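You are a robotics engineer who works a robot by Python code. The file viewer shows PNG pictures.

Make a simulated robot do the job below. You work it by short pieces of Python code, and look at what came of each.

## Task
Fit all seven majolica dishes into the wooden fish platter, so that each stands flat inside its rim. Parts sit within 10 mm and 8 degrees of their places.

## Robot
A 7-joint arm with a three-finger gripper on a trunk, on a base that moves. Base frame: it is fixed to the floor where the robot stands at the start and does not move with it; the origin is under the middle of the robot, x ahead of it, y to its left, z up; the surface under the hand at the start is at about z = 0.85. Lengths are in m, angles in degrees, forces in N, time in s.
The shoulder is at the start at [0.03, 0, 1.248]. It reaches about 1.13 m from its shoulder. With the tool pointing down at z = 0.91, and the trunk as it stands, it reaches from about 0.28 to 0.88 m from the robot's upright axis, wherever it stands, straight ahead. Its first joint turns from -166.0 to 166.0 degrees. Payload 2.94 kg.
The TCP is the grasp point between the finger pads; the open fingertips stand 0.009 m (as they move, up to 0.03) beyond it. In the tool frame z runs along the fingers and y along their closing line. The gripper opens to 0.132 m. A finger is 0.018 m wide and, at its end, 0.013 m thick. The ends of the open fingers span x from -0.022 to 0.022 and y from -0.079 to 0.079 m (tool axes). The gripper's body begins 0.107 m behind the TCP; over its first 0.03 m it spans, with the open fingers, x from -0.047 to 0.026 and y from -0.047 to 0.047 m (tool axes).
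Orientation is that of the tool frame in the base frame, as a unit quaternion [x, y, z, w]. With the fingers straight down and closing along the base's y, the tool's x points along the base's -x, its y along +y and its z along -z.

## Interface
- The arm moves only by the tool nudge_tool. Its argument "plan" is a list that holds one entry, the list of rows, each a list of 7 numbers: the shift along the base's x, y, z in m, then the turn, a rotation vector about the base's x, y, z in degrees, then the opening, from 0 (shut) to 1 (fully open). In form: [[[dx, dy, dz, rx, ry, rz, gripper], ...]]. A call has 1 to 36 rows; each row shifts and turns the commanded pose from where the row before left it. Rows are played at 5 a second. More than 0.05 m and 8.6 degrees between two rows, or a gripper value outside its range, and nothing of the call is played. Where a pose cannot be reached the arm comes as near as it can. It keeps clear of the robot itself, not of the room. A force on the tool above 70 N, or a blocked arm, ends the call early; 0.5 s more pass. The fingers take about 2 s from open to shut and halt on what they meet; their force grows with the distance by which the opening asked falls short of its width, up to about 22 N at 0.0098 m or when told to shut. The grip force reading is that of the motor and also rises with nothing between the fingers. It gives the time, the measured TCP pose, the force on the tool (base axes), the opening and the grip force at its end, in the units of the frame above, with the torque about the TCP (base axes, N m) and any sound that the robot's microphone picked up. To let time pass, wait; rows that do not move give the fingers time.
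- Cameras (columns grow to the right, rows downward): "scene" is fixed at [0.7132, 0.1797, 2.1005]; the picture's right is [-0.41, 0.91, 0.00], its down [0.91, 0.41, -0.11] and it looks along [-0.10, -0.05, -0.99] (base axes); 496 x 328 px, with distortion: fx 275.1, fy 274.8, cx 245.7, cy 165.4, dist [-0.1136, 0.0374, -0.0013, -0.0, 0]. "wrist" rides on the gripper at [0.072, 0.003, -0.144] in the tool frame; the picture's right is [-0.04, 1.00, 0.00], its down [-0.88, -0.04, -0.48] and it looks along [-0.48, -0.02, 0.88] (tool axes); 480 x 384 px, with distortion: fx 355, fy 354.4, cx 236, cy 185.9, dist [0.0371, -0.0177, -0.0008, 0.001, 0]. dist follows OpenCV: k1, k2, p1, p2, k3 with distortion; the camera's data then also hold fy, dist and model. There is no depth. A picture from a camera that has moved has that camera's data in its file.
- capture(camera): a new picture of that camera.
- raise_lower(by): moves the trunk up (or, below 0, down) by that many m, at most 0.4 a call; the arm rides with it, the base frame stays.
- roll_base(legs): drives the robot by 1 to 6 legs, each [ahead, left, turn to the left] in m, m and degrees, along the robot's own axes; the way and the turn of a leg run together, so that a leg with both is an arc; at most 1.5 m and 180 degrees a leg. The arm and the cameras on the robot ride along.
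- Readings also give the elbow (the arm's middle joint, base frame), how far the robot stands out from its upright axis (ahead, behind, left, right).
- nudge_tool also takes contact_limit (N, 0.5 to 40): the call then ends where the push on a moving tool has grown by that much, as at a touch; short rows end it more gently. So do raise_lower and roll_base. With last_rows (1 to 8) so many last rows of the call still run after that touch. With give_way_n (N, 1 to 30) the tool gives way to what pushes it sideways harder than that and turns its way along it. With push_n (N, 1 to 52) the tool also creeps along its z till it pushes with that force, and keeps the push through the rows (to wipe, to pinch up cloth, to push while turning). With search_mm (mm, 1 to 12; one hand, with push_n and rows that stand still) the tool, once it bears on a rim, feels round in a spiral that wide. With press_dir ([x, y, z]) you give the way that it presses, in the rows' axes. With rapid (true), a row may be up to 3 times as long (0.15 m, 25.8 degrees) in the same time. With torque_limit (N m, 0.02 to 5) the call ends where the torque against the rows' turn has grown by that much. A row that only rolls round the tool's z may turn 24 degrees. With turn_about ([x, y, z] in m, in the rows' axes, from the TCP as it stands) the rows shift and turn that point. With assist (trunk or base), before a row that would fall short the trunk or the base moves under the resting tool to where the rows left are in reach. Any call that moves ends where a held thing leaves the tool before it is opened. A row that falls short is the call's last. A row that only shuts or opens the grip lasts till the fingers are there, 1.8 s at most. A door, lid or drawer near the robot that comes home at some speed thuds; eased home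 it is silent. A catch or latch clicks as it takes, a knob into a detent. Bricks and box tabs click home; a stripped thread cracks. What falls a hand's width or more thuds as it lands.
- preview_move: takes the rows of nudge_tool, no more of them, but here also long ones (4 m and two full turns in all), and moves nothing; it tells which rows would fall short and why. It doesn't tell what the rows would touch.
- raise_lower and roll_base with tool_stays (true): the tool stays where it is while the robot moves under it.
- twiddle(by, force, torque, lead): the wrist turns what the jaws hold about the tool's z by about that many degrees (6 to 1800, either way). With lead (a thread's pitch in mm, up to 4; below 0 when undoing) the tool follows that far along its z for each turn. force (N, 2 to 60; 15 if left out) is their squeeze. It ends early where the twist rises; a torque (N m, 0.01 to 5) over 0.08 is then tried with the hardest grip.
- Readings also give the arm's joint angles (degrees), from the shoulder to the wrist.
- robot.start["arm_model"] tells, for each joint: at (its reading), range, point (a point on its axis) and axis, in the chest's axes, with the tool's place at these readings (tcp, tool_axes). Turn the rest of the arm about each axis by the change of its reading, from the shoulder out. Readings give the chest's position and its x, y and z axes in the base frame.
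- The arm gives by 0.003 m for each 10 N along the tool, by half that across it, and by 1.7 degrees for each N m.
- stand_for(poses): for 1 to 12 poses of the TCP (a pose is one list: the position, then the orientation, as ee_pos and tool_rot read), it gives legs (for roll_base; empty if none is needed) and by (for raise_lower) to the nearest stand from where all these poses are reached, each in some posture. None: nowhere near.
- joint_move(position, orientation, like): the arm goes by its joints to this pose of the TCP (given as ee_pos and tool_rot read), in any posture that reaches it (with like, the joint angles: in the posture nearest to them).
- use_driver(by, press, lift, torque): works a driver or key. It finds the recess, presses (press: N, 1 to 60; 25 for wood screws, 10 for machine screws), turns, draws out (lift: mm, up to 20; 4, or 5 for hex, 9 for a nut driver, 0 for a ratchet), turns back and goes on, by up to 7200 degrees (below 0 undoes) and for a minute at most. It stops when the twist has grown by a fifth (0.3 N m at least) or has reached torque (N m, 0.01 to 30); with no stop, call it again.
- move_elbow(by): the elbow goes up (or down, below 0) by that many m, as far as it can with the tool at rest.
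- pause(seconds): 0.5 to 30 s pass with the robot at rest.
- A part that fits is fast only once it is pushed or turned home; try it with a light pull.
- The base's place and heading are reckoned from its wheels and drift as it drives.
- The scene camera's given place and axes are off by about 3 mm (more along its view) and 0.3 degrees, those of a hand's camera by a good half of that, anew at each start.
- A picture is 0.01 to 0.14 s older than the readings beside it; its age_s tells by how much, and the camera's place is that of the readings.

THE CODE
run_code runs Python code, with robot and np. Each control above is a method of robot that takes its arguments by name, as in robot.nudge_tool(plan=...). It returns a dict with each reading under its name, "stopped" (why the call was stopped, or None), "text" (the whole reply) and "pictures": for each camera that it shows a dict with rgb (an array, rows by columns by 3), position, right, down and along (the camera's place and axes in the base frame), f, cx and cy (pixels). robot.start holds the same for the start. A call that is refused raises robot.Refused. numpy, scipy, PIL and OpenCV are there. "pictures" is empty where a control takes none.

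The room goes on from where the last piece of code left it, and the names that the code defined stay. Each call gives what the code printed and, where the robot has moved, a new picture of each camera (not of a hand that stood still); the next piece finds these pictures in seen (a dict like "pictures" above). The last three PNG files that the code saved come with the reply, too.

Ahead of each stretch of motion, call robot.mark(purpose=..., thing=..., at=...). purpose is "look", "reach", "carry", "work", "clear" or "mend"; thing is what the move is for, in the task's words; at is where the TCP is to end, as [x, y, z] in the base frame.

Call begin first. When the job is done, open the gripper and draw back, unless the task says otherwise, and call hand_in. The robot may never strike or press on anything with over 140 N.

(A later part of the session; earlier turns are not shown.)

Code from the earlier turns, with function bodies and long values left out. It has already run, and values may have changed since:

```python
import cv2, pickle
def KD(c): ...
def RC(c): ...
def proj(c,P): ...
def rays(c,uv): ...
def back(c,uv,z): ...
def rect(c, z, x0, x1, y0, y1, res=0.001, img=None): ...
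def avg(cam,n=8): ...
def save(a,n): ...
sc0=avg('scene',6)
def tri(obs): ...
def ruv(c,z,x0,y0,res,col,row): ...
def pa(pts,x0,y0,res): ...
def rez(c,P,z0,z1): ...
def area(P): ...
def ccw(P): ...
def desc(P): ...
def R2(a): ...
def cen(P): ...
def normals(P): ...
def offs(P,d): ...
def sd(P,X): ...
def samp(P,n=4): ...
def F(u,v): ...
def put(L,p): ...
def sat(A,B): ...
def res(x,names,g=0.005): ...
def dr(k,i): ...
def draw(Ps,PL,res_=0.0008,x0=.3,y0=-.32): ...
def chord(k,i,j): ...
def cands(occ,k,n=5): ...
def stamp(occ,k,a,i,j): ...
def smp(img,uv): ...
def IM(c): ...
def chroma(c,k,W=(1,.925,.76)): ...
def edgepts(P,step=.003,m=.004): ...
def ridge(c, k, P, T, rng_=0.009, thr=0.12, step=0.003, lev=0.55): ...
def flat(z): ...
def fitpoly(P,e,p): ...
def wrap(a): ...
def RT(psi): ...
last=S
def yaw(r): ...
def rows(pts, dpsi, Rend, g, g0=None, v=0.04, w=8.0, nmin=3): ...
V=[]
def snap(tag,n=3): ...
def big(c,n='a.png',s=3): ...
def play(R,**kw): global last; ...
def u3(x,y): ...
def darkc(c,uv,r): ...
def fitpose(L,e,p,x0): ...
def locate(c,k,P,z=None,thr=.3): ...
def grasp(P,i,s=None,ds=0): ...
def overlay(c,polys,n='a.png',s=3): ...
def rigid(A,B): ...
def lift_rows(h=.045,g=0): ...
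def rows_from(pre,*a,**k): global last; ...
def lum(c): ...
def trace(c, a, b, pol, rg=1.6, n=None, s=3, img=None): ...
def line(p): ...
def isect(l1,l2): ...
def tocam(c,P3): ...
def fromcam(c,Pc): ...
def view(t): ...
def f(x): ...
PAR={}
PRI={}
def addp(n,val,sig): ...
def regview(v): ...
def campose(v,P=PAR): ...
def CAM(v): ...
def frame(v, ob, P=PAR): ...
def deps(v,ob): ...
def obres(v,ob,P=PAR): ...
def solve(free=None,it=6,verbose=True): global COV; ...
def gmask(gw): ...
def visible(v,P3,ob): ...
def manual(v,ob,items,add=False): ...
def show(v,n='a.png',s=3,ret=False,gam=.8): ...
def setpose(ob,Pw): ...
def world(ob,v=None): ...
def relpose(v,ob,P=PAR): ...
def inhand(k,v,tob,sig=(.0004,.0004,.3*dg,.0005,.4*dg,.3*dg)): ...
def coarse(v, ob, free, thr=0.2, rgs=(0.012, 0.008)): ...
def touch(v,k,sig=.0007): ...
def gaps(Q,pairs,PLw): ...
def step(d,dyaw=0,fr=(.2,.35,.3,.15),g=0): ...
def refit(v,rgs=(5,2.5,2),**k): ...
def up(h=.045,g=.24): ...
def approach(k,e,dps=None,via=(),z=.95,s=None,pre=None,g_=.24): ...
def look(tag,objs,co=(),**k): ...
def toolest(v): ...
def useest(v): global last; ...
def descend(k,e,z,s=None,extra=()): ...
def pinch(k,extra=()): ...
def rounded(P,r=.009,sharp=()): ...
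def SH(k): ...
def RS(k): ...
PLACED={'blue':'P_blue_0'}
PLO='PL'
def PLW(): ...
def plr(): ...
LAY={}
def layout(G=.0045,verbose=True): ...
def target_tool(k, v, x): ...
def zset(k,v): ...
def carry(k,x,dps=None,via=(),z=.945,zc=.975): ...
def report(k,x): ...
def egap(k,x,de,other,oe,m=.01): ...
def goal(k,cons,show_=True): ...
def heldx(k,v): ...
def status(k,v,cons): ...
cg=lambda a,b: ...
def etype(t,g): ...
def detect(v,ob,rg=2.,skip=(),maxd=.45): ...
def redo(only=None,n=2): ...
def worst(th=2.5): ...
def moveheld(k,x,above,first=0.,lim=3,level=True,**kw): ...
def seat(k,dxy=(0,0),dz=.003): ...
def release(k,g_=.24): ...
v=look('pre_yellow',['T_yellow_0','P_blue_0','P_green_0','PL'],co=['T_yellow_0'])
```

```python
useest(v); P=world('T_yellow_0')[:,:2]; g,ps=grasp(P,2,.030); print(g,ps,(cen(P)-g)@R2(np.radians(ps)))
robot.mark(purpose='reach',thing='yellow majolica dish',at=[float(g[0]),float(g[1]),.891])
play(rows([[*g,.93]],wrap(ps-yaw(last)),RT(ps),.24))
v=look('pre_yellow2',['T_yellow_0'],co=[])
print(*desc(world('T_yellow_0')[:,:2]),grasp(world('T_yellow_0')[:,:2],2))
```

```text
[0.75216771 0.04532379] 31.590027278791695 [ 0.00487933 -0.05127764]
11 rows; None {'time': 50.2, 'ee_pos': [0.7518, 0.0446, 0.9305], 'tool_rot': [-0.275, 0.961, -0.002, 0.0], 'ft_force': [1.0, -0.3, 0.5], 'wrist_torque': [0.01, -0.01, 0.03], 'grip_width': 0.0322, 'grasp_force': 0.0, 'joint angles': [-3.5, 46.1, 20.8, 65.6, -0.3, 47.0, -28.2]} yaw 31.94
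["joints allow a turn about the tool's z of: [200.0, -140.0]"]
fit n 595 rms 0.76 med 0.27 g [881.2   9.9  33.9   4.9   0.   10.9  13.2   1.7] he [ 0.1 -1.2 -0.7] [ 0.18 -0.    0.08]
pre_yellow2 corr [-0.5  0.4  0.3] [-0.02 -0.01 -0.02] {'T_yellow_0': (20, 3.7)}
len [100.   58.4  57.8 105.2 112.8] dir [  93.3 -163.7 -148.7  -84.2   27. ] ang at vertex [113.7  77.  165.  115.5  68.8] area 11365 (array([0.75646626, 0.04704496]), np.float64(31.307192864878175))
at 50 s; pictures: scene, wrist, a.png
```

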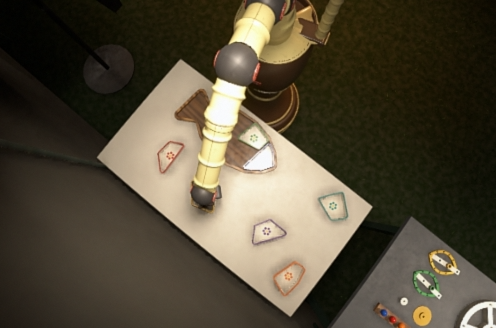

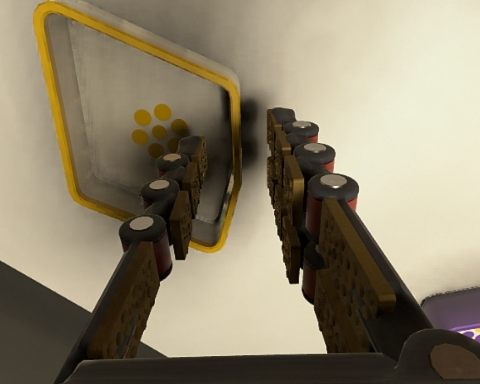

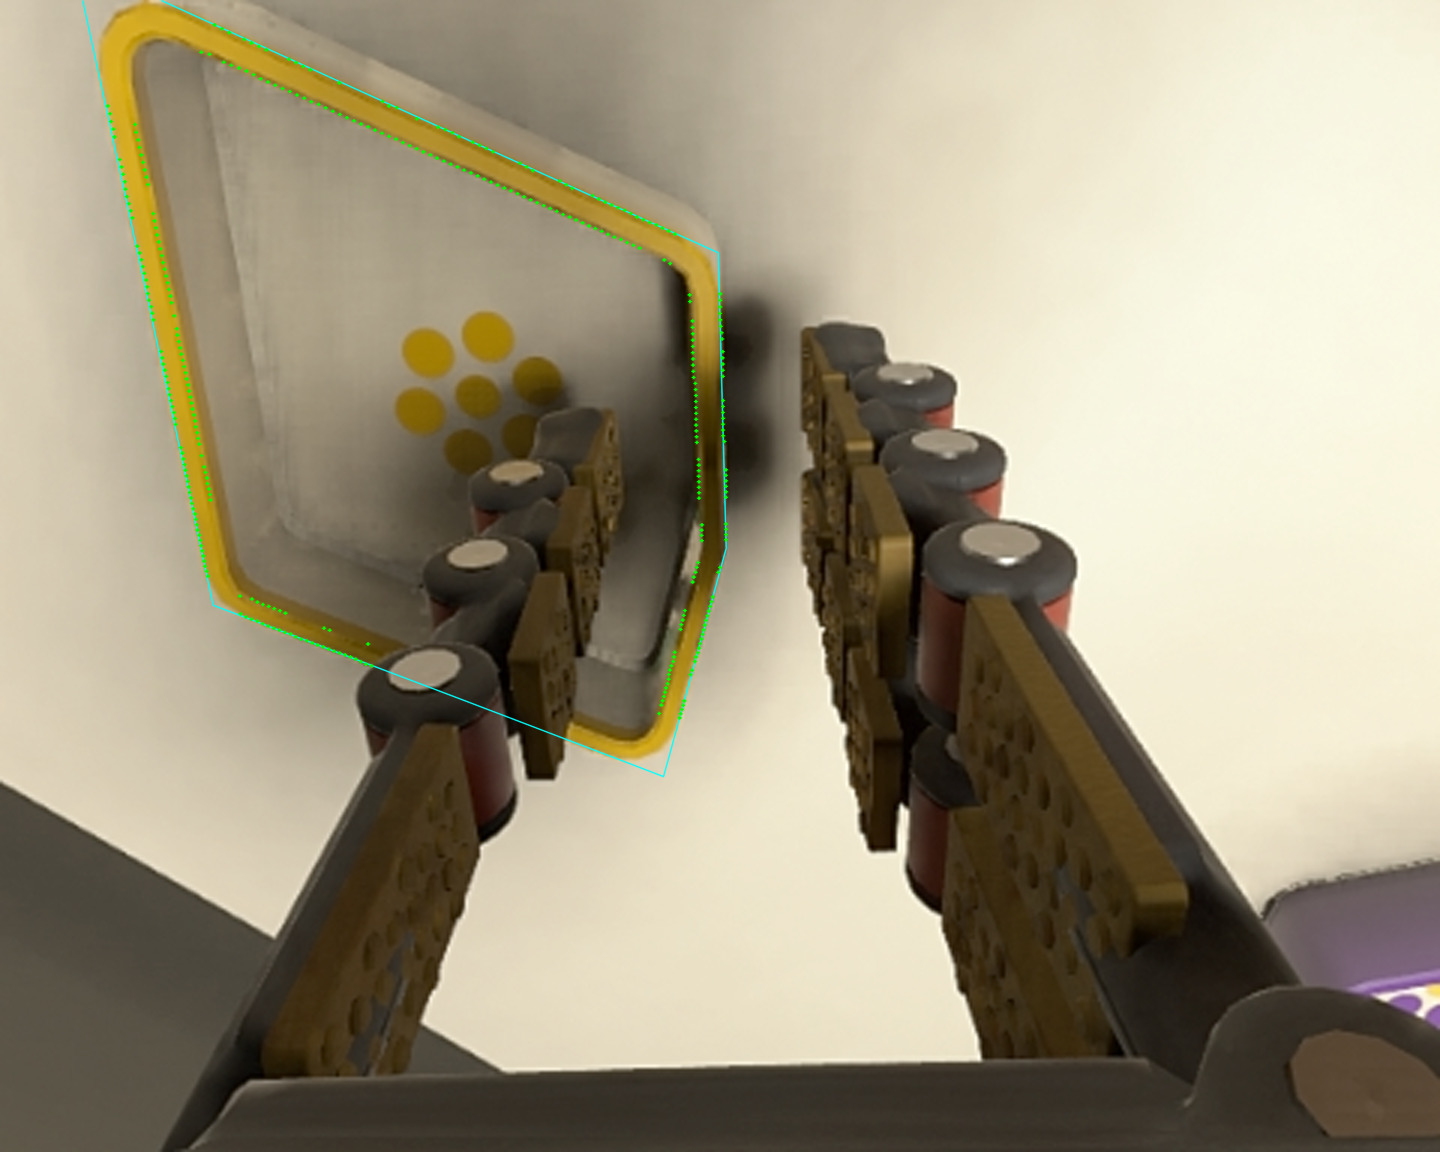

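```python
if descend('yellow',2,.8905,s=.027): pinch('yellow')
worst(3)
```

```text
6 rows; None {'time': 52.4, 'ee_pos': [0.7538, 0.045, 0.8884], 'tool_rot': [-0.266, 0.964, 0.001, -0.003], 'ft_force': [0.2, 0.4, -0.7], 'wrist_torque': [0.02, -0.03, 0.02], 'grip_width': 0.0322, 'grasp_force': 0.0, 'joint angles': [-3.5, 50.0, 21.3, 63.4, 0.2, 45.3, -27.6]} yaw 30.85
["joints allow a turn about the tool's z of: [200.0, -140.0]"]
yellow n 145 rms 0.48 shift [-1.2  0.1] 0.1 edge res [(28, -0.6), (20, -0.4), (22, -0.5), (43, -0.3), (32, -0.7)]
fit n 613 rms 0.77 med 0.27 g [881.1   9.9  33.9   4.9  -0.   10.9  13.2   1.7] he [ 0.1 -1.1 -0.7] [0.17 0.   0.09]
at_yellow corr [ 0.3 -0.1  0.7] [-0.02  0.06  0.06] {'T_yellow_0': (18, 1.5)}
offset along/across [0.5 0.8] yaw 0.3 z 0.8893
1 rows; None {'time': 53.5, 'ee_pos': [0.7541, 0.0455, 0.8887], 'tool_rot': [-0.267, 0.964, 0.002, 0.001], 'ft_force': [0.0, 0.1, 0.5], 'wrist_torque': [-0.02, 0.03, 0.06], 'grip_width': 0.0052, 'grasp_force': 21.1, 'joint angles': [-3.5, 49.8, 21.5, 63.6, 0.4, 44.7, -27.8]} yaw 30.96
['mean force: [0.06, 0.02, -0.13]', "joints allow a turn about the tool's z of: [200.0, -140.0]"]
fit n 625 rms 0.77 med 0.28 g [881.   10.   33.9   4.9  -0.   10.9  13.2   1.7] he [ 0.1 -1.1 -0.8] [0.16 0.   0.09]
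grip_yellow corr [0.  0.  0.6] [0.01 0.03 0.02] {'T_yellow_1': (12, 1.1)}
moved by grip [-0.0006138  -0.00000829 -0.00307512]
pre_blue2 T_blue_0 [(1, 'ob', 3.2), (4, 'ib', 3.4), (4, 'ib', 3.5)]
lift_blue H_blue [(1, 'it', -3.6)]
touch_blue H_blue [(3, 'ot', 3.4)]
slide_blue H_blue [(2, 'ot', 5.7), (2, 'ot', 4.7)]
rel_green P_blue_0 [(0, 'ot', -3.0)]
pre_yellow T_yellow_0 [(4, 'it', 3.7), (4, 'it', 3.7)]
pre_yellow2 T_yellow_0 [(4, 'ib', 3.9), (4, 'ib', 4.0)]
at 54 s; pictures: scene, wrist, a.png
```

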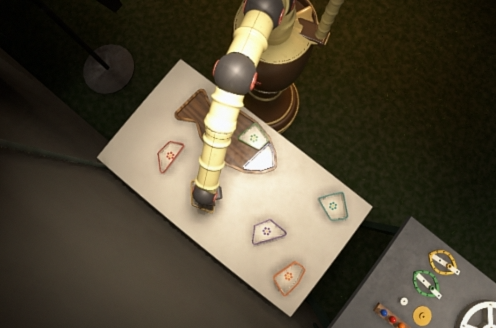

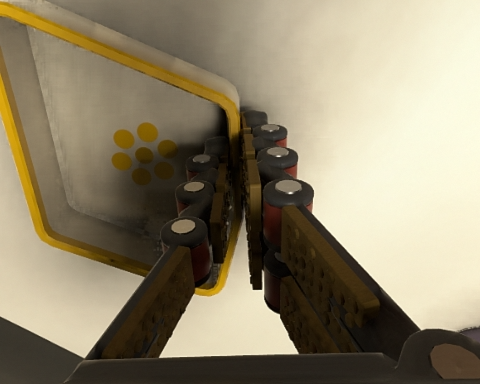

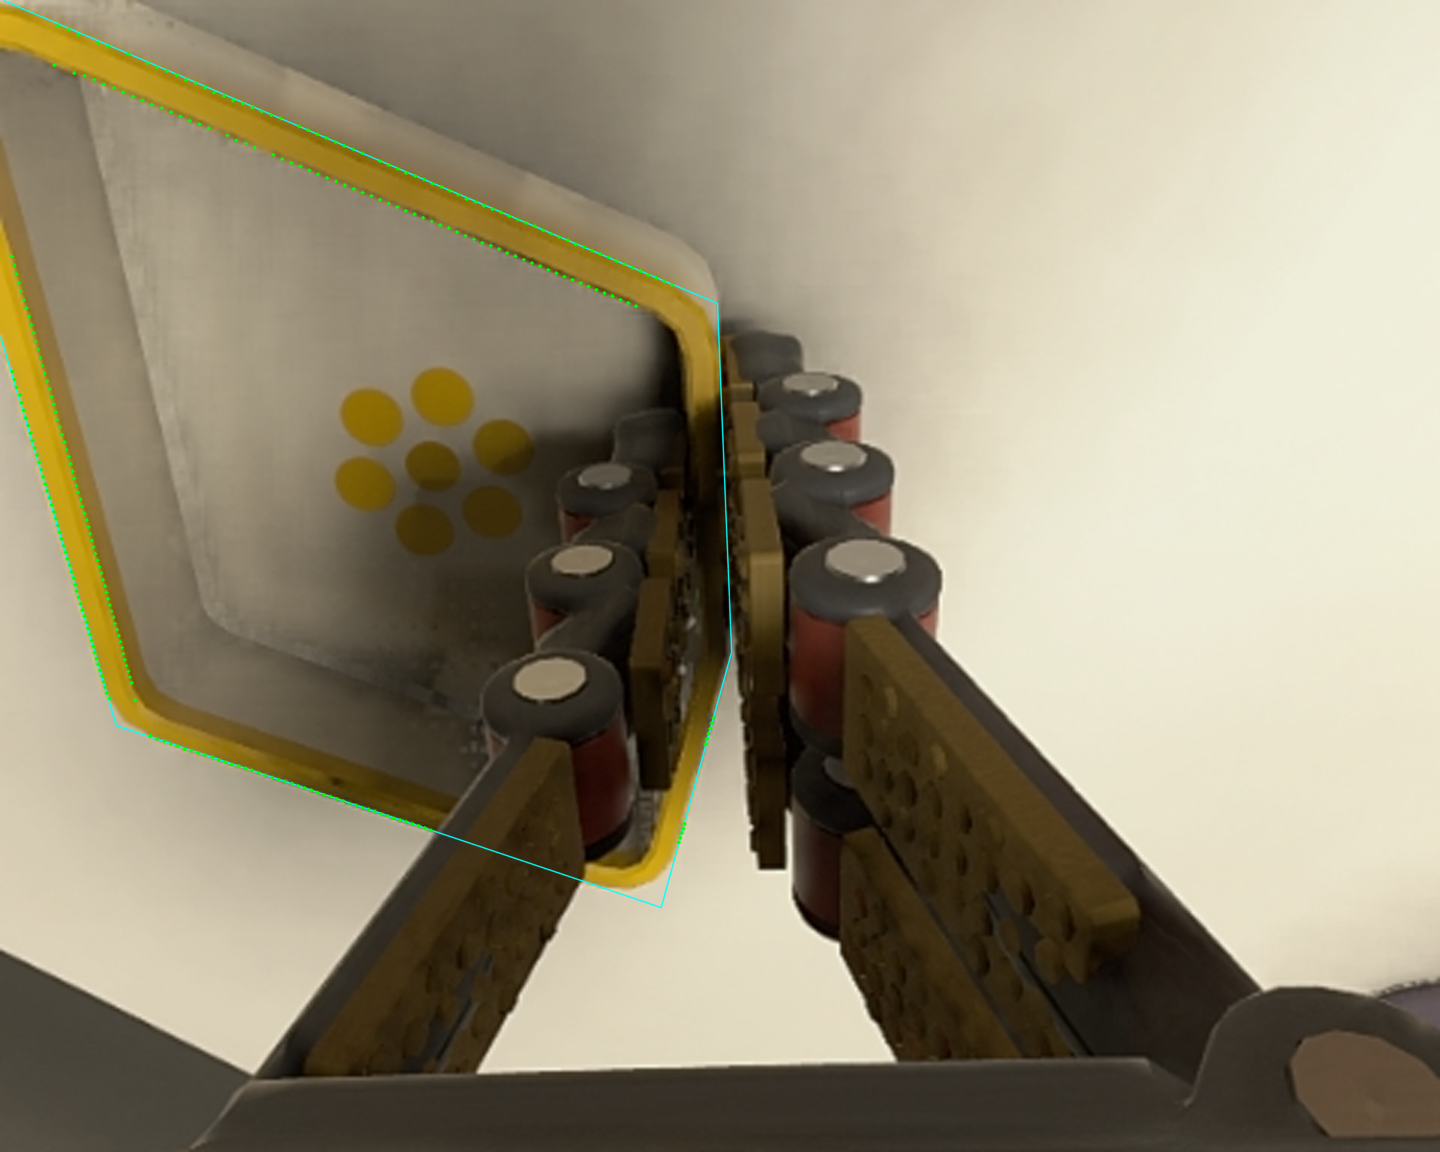

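```python
cy=lambda a,b,c:[(1,'PL',3,a),(2,'PL',4,a),(3,'blue',1,b),(4,'green',1,c)]
xg=goal('yellow',cy(2.5,4,2.5))
carry('yellow',xg,z=.947,zc=.962)
v=look('pre_place_yellow',['H_yellow','P_blue_0','P_green_0','PL']); status('yellow',v,cy(0,0,0)); goal('yellow',cy(2.5,4,2.5))
```

```text
goal [0.546  0.0651 4.1873] [[2.2, 1.9], [2.3, 1.8], [4.2, 3.7], [1.9, 1.3]] {'rim': 1.7, 'blue': 3.7, 'green': 1.3}
21 rows; None {'time': 58.2, 'ee_pos': [0.5977, 0.0714, 0.9479], 'tool_rot': [0.698, 0.717, -0.001, 0.0], 'ft_force': [-1.4, 0.0, -3.2], 'wrist_torque': [0.01, -0.16, 0.01], 'grip_width': 0.0048, 'grasp_force': 21.1, 'joint angles': [-7.1, 24.7, 31.4, 90.3, 0.0, 33.3, 95.6]} yaw -88.46
["joints allow a turn about the tool's z of: [70.0, -260.0]"]
fit n 667 rms 0.76 med 0.29 g [880.9  10.   34.1   4.9  -0.   11.   13.3   1.7] he [-0.  -1.2 -0.8] [0.14 0.   0.11]
pre_place_yellow corr [-0.3  0.2 -0.6] [-0.08  0.    0.09] {'H_yellow': (14, 1.2), 'P_blue_0': (6, 0.5), 'PL': (14, 0.8), 'P_green_0': (2, 0.3)}
now [ 0.5467  0.0671 -2.0939] [[2.1, 1.9], [1.6, 1.5], [2.1, 1.7], [2.2, 1.8]] {'rim': 1.5, 'blue': 1.8, 'green': 1.8} above seat [46.9 47.  47.5 47.9 47.7] tilt in hand [0.47 0.53]
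goal [0.5462 0.0651 4.1873] [[2.2, 1.9], [2.2, 2.0], [4.2, 3.7], [1.9, 1.3]] {'rim': 1.8, 'blue': 3.7, 'green': 1.4}
at 58 s; pictures: scene, wrist, a.png
```

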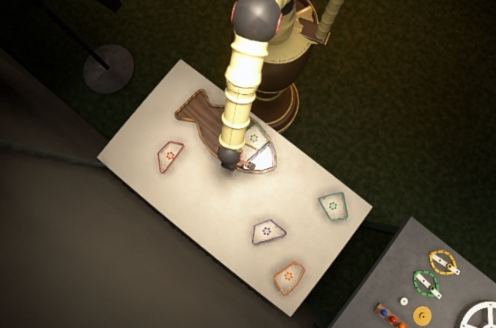

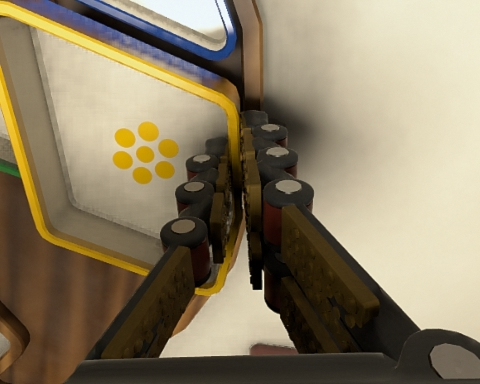

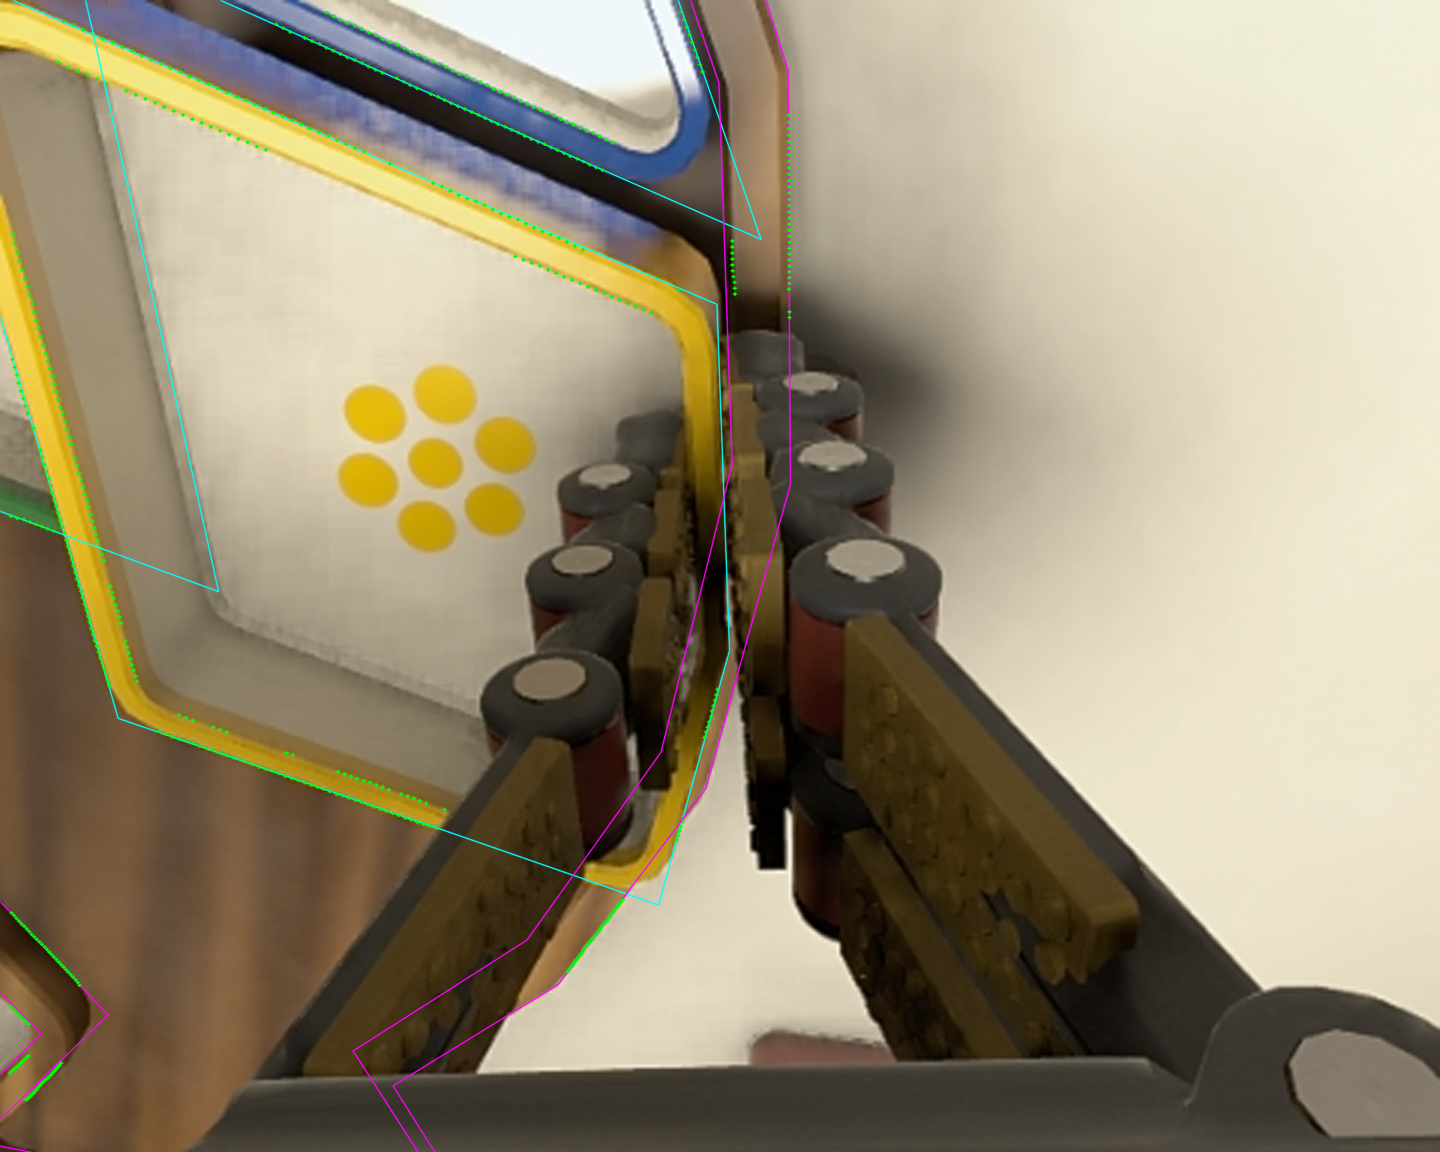

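```python
moveheld('yellow',goal('yellow',cy(1.,3.2,2.8)),.014,first=.006)
v=look('mid_yellow',['H_yellow','P_blue_0','P_green_0','PL']); status('yellow',v,cy(0,0,0))
```

```text
goal [0.5473 0.0655 4.1924] [[0.9, 0.8], [1.0, 1.0], [3.2, 3.1], [2.7, 2.6]] {'rim': 0.8, 'blue': 3.1, 'green': 2.6}
move [  0.7  -1.3 -33.7] [-0.41  0.29  0.18]
8 rows; None {'time': 60.2, 'ee_pos': [0.5983, 0.0703, 0.914], 'tool_rot': [0.698, 0.716, -0.003, -0.001], 'ft_force': [0.0, 0.6, -2.1], 'wrist_torque': [-0.03, -0.12, -0.02], 'grip_width': 0.0048, 'grasp_force': 20.8, 'joint angles': [-6.9, 28.0, 32.5, 88.6, 0.0, 31.0, 95.4]} yaw -88.54
["joints allow a turn about the tool's z of: [70.0, -260.0]"]
fit n 693 rms 0.77 med 0.3 g [881.   10.1  34.    4.9  -0.   10.9  13.3   1.7] he [-0.1 -1.2 -0.8] [0.15 0.   0.11]
mid_yellow corr [-0.3 -0.2 -0.4] [-0.04  0.06 -0.05] {'H_yellow': (14, 2.6), 'P_blue_0': (4, 0.6), 'PL': (8, 2.4)}
now [ 0.547   0.0653 -2.0955] [[1.6, 1.3], [1.5, 1.2], [3.7, 3.2], [2.7, 2.2]] {'rim': 1.2, 'blue': 3.2, 'green': 2.2} above seat [13.8 13.7 14.  14.2 14.3] tilt in hand [0.55 0.45]
at 60 s; pictures: scene, wrist, a.png
```

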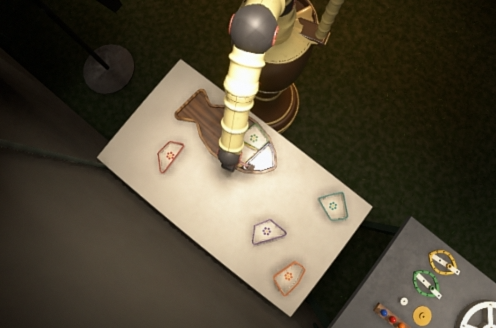

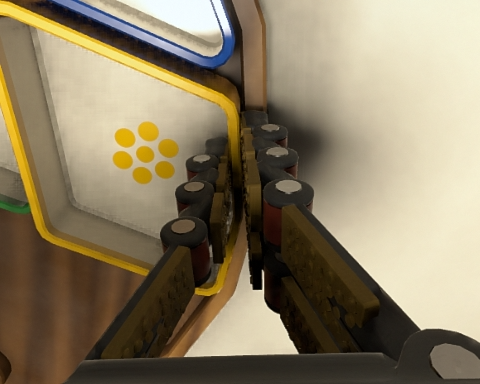

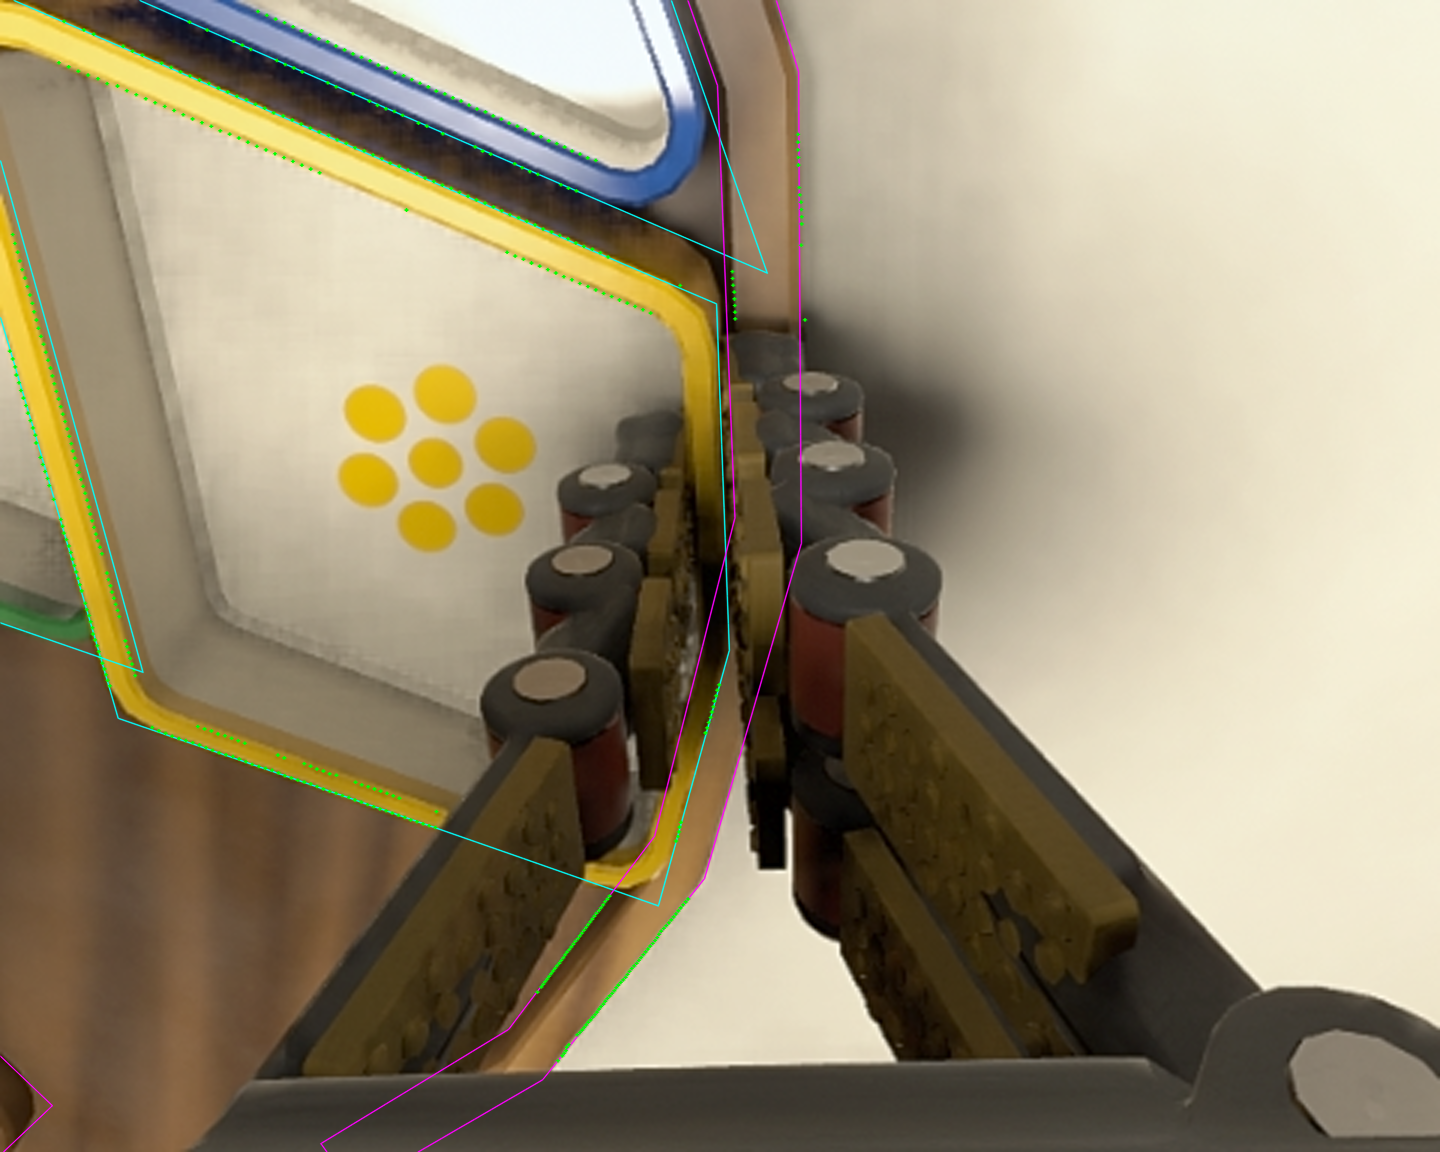

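```python
play([[-.0001,.0005,-.0037,0,0,0,0]]*3+[[0,0,-.0009,0,0,0,0]]*6,contact_limit=2.2)
v=look('set_yellow',['H_yellow','P_blue_0','P_green_0','PL']); status('yellow',v,cy(0,0,0))
```

```text
9 rows; stopped in row 9: the force on the tool changed by as much as was asked; the commanded pose now lies on the row's line, as far along as the tool got {'time': 62.6, 'ee_pos': [0.5984, 0.0714, 0.8986], 'tool_rot': [0.697, 0.717, -0.005, -0.003], 'ft_force': [-0.6, -0.5, -0.1], 'wrist_torque': [-0.03, -0.01, 0.0], 'grip_width': 0.0048, 'grasp_force': 21.0, 'joint angles': [-7.2, 29.4, 32.9, 87.8, -0.1, 30.1, 95.7]} yaw -88.38
["joints allow a turn about the tool's z of: [70.0, -260.0]", "stopped in row 9: the force on the tool changed by as much as was asked; the commanded pose now lies on the row's line, as far along as the tool got"]
fit n 725 rms 0.77 med 0.3 g [881.   10.1  34.    4.9  -0.   10.9  13.2   1.7] he [-0.  -1.2 -0.8] [0.16 0.02 0.1 ]
set_yellow corr [-0.1  0.3 -0.4] [-0.05  0.04 -0.05] {'H_yellow': (14, 4.0), 'P_blue_0': (6, 0.5), 'P_green_0': (4, 0.4), 'PL': (8, 0.5)}
now [ 0.5472  0.0671 -2.0939] [[1.9, 1.7], [1.4, 1.1], [2.0, 1.6], [2.8, 2.3]] {'rim': 1.1, 'blue': 1.6, 'green': 2.4} above seat [-1.  -1.2 -1.1 -0.9 -0.7] tilt in hand [0.61 0.41]
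at 63 s; pictures: scene, wrist, a.png
```

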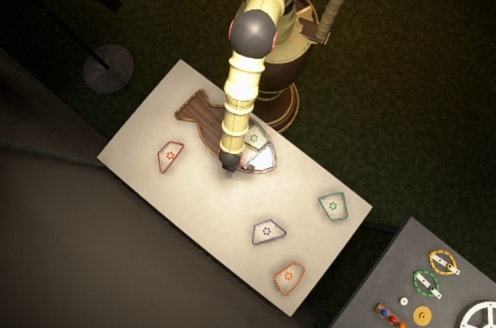

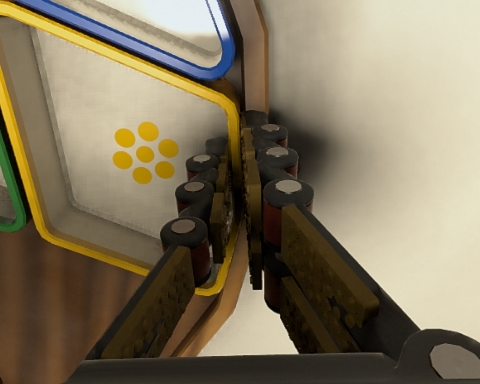

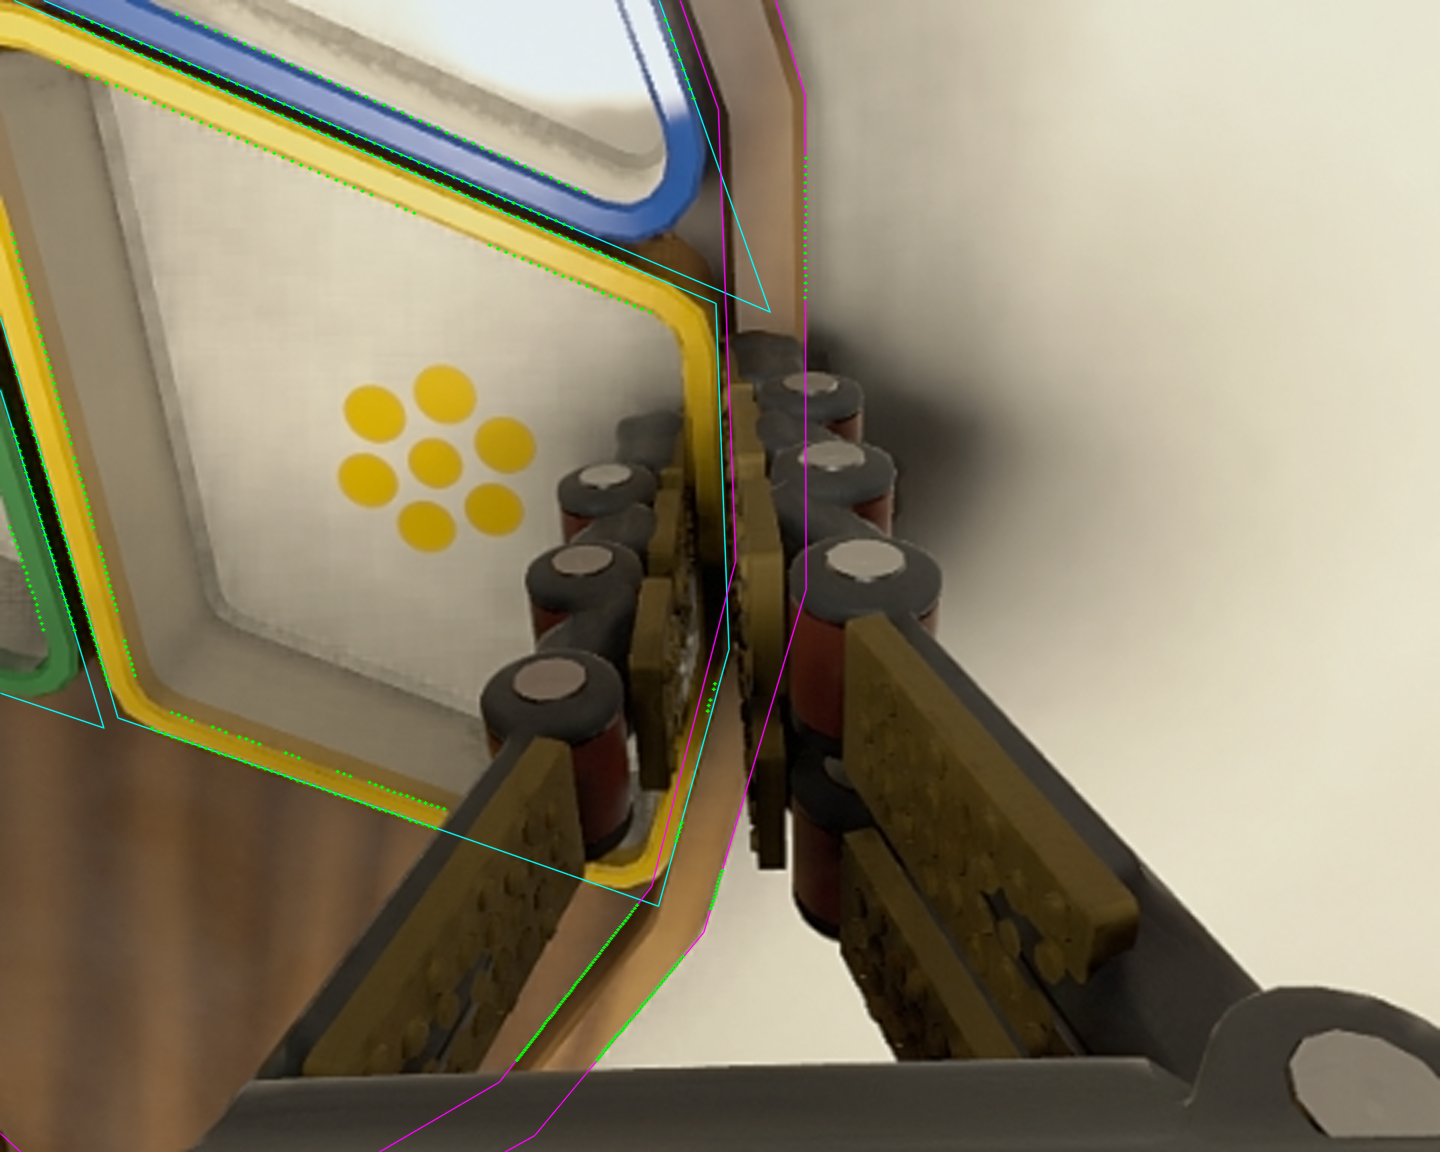

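```python
touch(v,'yellow')
v=release('yellow')
g,ps=grasp(world('T_purple_0')[:,:2],2); print(g,ps,[egap('purple',LAY['purple'],a,'PL',b).round(1) for a,b in ((0,13),(1,14),(2,0))])
d=(ps-yaw(last))%360
t=robot.preview_move(plan=[rows_from(up(),[[.64,.14,.985],[*g,.985]],d,RT(ps),.24)+[[0,0,-.095,0,0,0,.24]]])['text']; print(t)
if 'every row' in t:
    approach('purple',2,dps=d,via=[[.64,.14,.985]],z=.975)
    v=look('pre_purple',['T_purple_0'],co=['T_purple_0'])
    print(*desc(world('T_purple_0')[:,:2]),grasp(world('T_purple_0')[:,:2],2),PAR['T_purple_0']-PRI['T_purple_0'][0])
```

```text
1 rows; None {'time': 63.6, 'ee_pos': [0.5989, 0.0719, 0.9012], 'tool_rot': [0.697, 0.717, -0.005, -0.003], 'ft_force': [-1.5, -1.2, 3.3], 'wrist_torque': [-0.02, -0.04, 0.04], 'grip_width': 0.032, 'grasp_force': 0.0, 'joint angles': [-7.2, 29.4, 32.8, 87.7, -0.2, 30.3, 95.7]} yaw -88.38
['mean force: [-0.81, -0.06, 1.31]', "joints allow a turn about the tool's z of: [70.0, -260.0]"]
fit n 766 rms 0.78 med 0.31 g [881.3   9.9  34.    4.9   0.   11.   13.2   1.7] he [-0.1 -1.7 -0.9] [0.25 0.01 0.09]
rel_yellow corr [-1.2  1.5 -1.2] [ 0.07 -0.22  0.07] {'P_blue_0': (4, 1.1), 'P_green_0': (4, 0.8), 'P_yellow_0': (20, 2.7), 'PL': (12, 1.8)}
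yellow [ 0.5474  0.069  -2.09  ] {'rim': 1.1, 'blue': 0.1, 'green': 2.9}
[0.76366135 0.34361179] 74.40091419716077 [array([1.9, 5.6]), array([-3.5, -0.1]), array([-0. ,  0.2])]
every row is in reach
27 rows; None {'time': 69.5, 'ee_pos': [0.7624, 0.3431, 0.9732], 'tool_rot': [-0.604, 0.797, 0.003, -0.003], 'ft_force': [-0.5, 0.7, 0.6], 'wrist_torque': [0.04, -0.01, -0.02], 'grip_width': 0.032, 'grasp_force': 0.2, 'joint angles': [-24.9, 58.7, 11.6, 46.7, 0.4, 62.9, -49.5]} yaw 74.31
["joints allow a turn about the tool's z of: [220.0, -120.0]"]
fit n 778 rms 0.8 med 0.31 g [881.3   9.9  34.    4.9   0.   11.   13.2   1.7] he [-0.1 -1.7 -0.9] [0.25 0.01 0.09]
pre_purple corr [0. 0. 0.] [-0.  0.  0.] {'T_purple_0': (12, 2.9)}
len [ 85.5 165.5 102.5  70.9] dir [  15.5  130.8 -104.4  -43.6] ang at vertex [120.8  64.7  55.2 119.2] area 9573 (array([0.76136461, 0.33699404]), np.float64(75.56872002535135)) [-0.0030408  -0.00553026 -0.00109209]
at 69 s; pictures: scene, wrist, a.png
```

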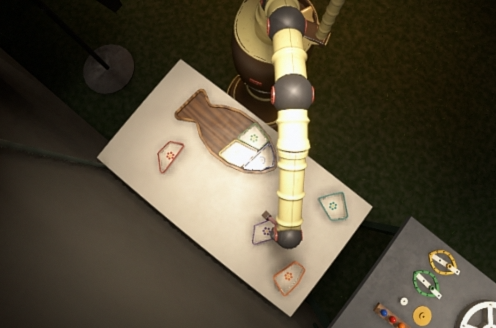

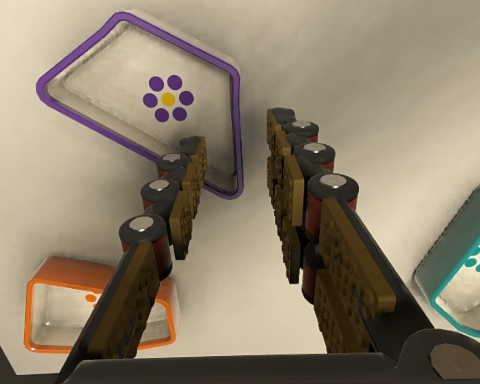

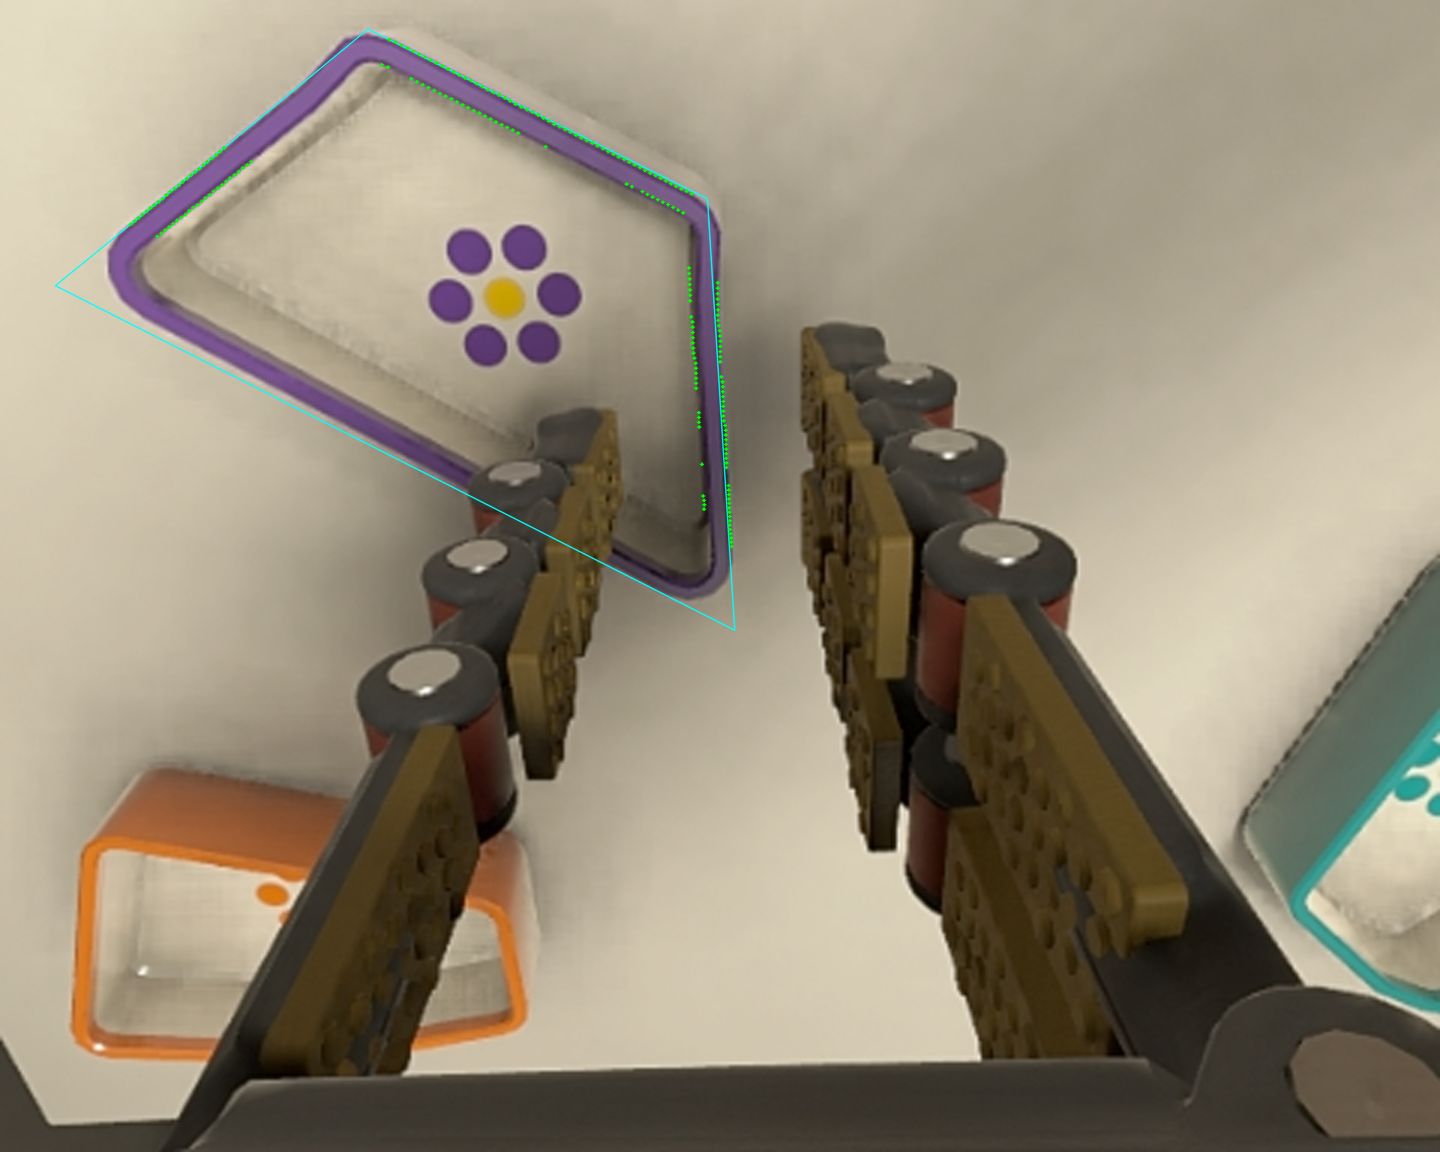

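```python
ry=view('rel_yellow'); show(ry,'b.png'); print(ry['sd'])
coarse(v,'T_purple_0',['T_purple_0','S_purple'],thr=.15); refit(v,rgs=(3,2.5,2)); refit(v,rgs=(2,)); show(v)
print(*desc(world('T_purple_0')[:,:2]),grasp(world('T_purple_0')[:,:2],2))
s1=avg('scene',4)
def shiftcheck(s1,boxes=((.32,.54,-.30,-.12),(.34,.40,-.12,.06))):
    for b in boxes:
        A,B=[cv2.GaussianBlur(rect(s,.865,*b,.001,img=IM(s).mean(-1)),(0,0),1) for s in (sc0,s1)]
        _,W=cv2.findTransformECC(A,B,np.eye(2,3,dtype=np.float32),cv2.MOTION_EUCLIDEAN); print('platter shift y,x mm',(W@np.array([A.shape[1]/2,A.shape[0]/2,1])-[A.shape[1]/2,A.shape[0]/2]).round(2),'deg',np.degrees(W[1,0]).round(2))
shiftcheck(s1)
```

```text
1.4200132
fit n 782 rms 0.8 med 0.31 g [881.3   9.9  34.    4.9   0.   11.   13.2   1.7] he [-0.1 -1.7 -0.9] [0.25 0.01 0.09]
pre_purple corr [0.  0.  0.1] [0.01 0.01 0.01] {'T_purple_0': (16, 2.9)}
fit n 782 rms 0.8 med 0.31 g [881.3   9.9  34.    4.9   0.   11.   13.2   1.7] he [-0.1 -1.7 -0.9] [0.25 0.01 0.09]
pre_purple corr [0.  0.  0.1] [0.01 0.01 0.01] {'T_purple_0': (16, 2.8)}
len [ 82.6 164.5 102.9  70.7] dir [  15.4  129.8 -104.5  -43.5] ang at vertex [121.2  65.6  54.2 119. ] area 9361 (array([0.76136741, 0.3367584 ]), np.float64(75.54069127531784))
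platter shift y,x mm [0.05 0.01] deg -0.03
platter shift y,x mm [-0.65  0.26] deg -0.24
at 69 s; pictures: b.png, a.png
```

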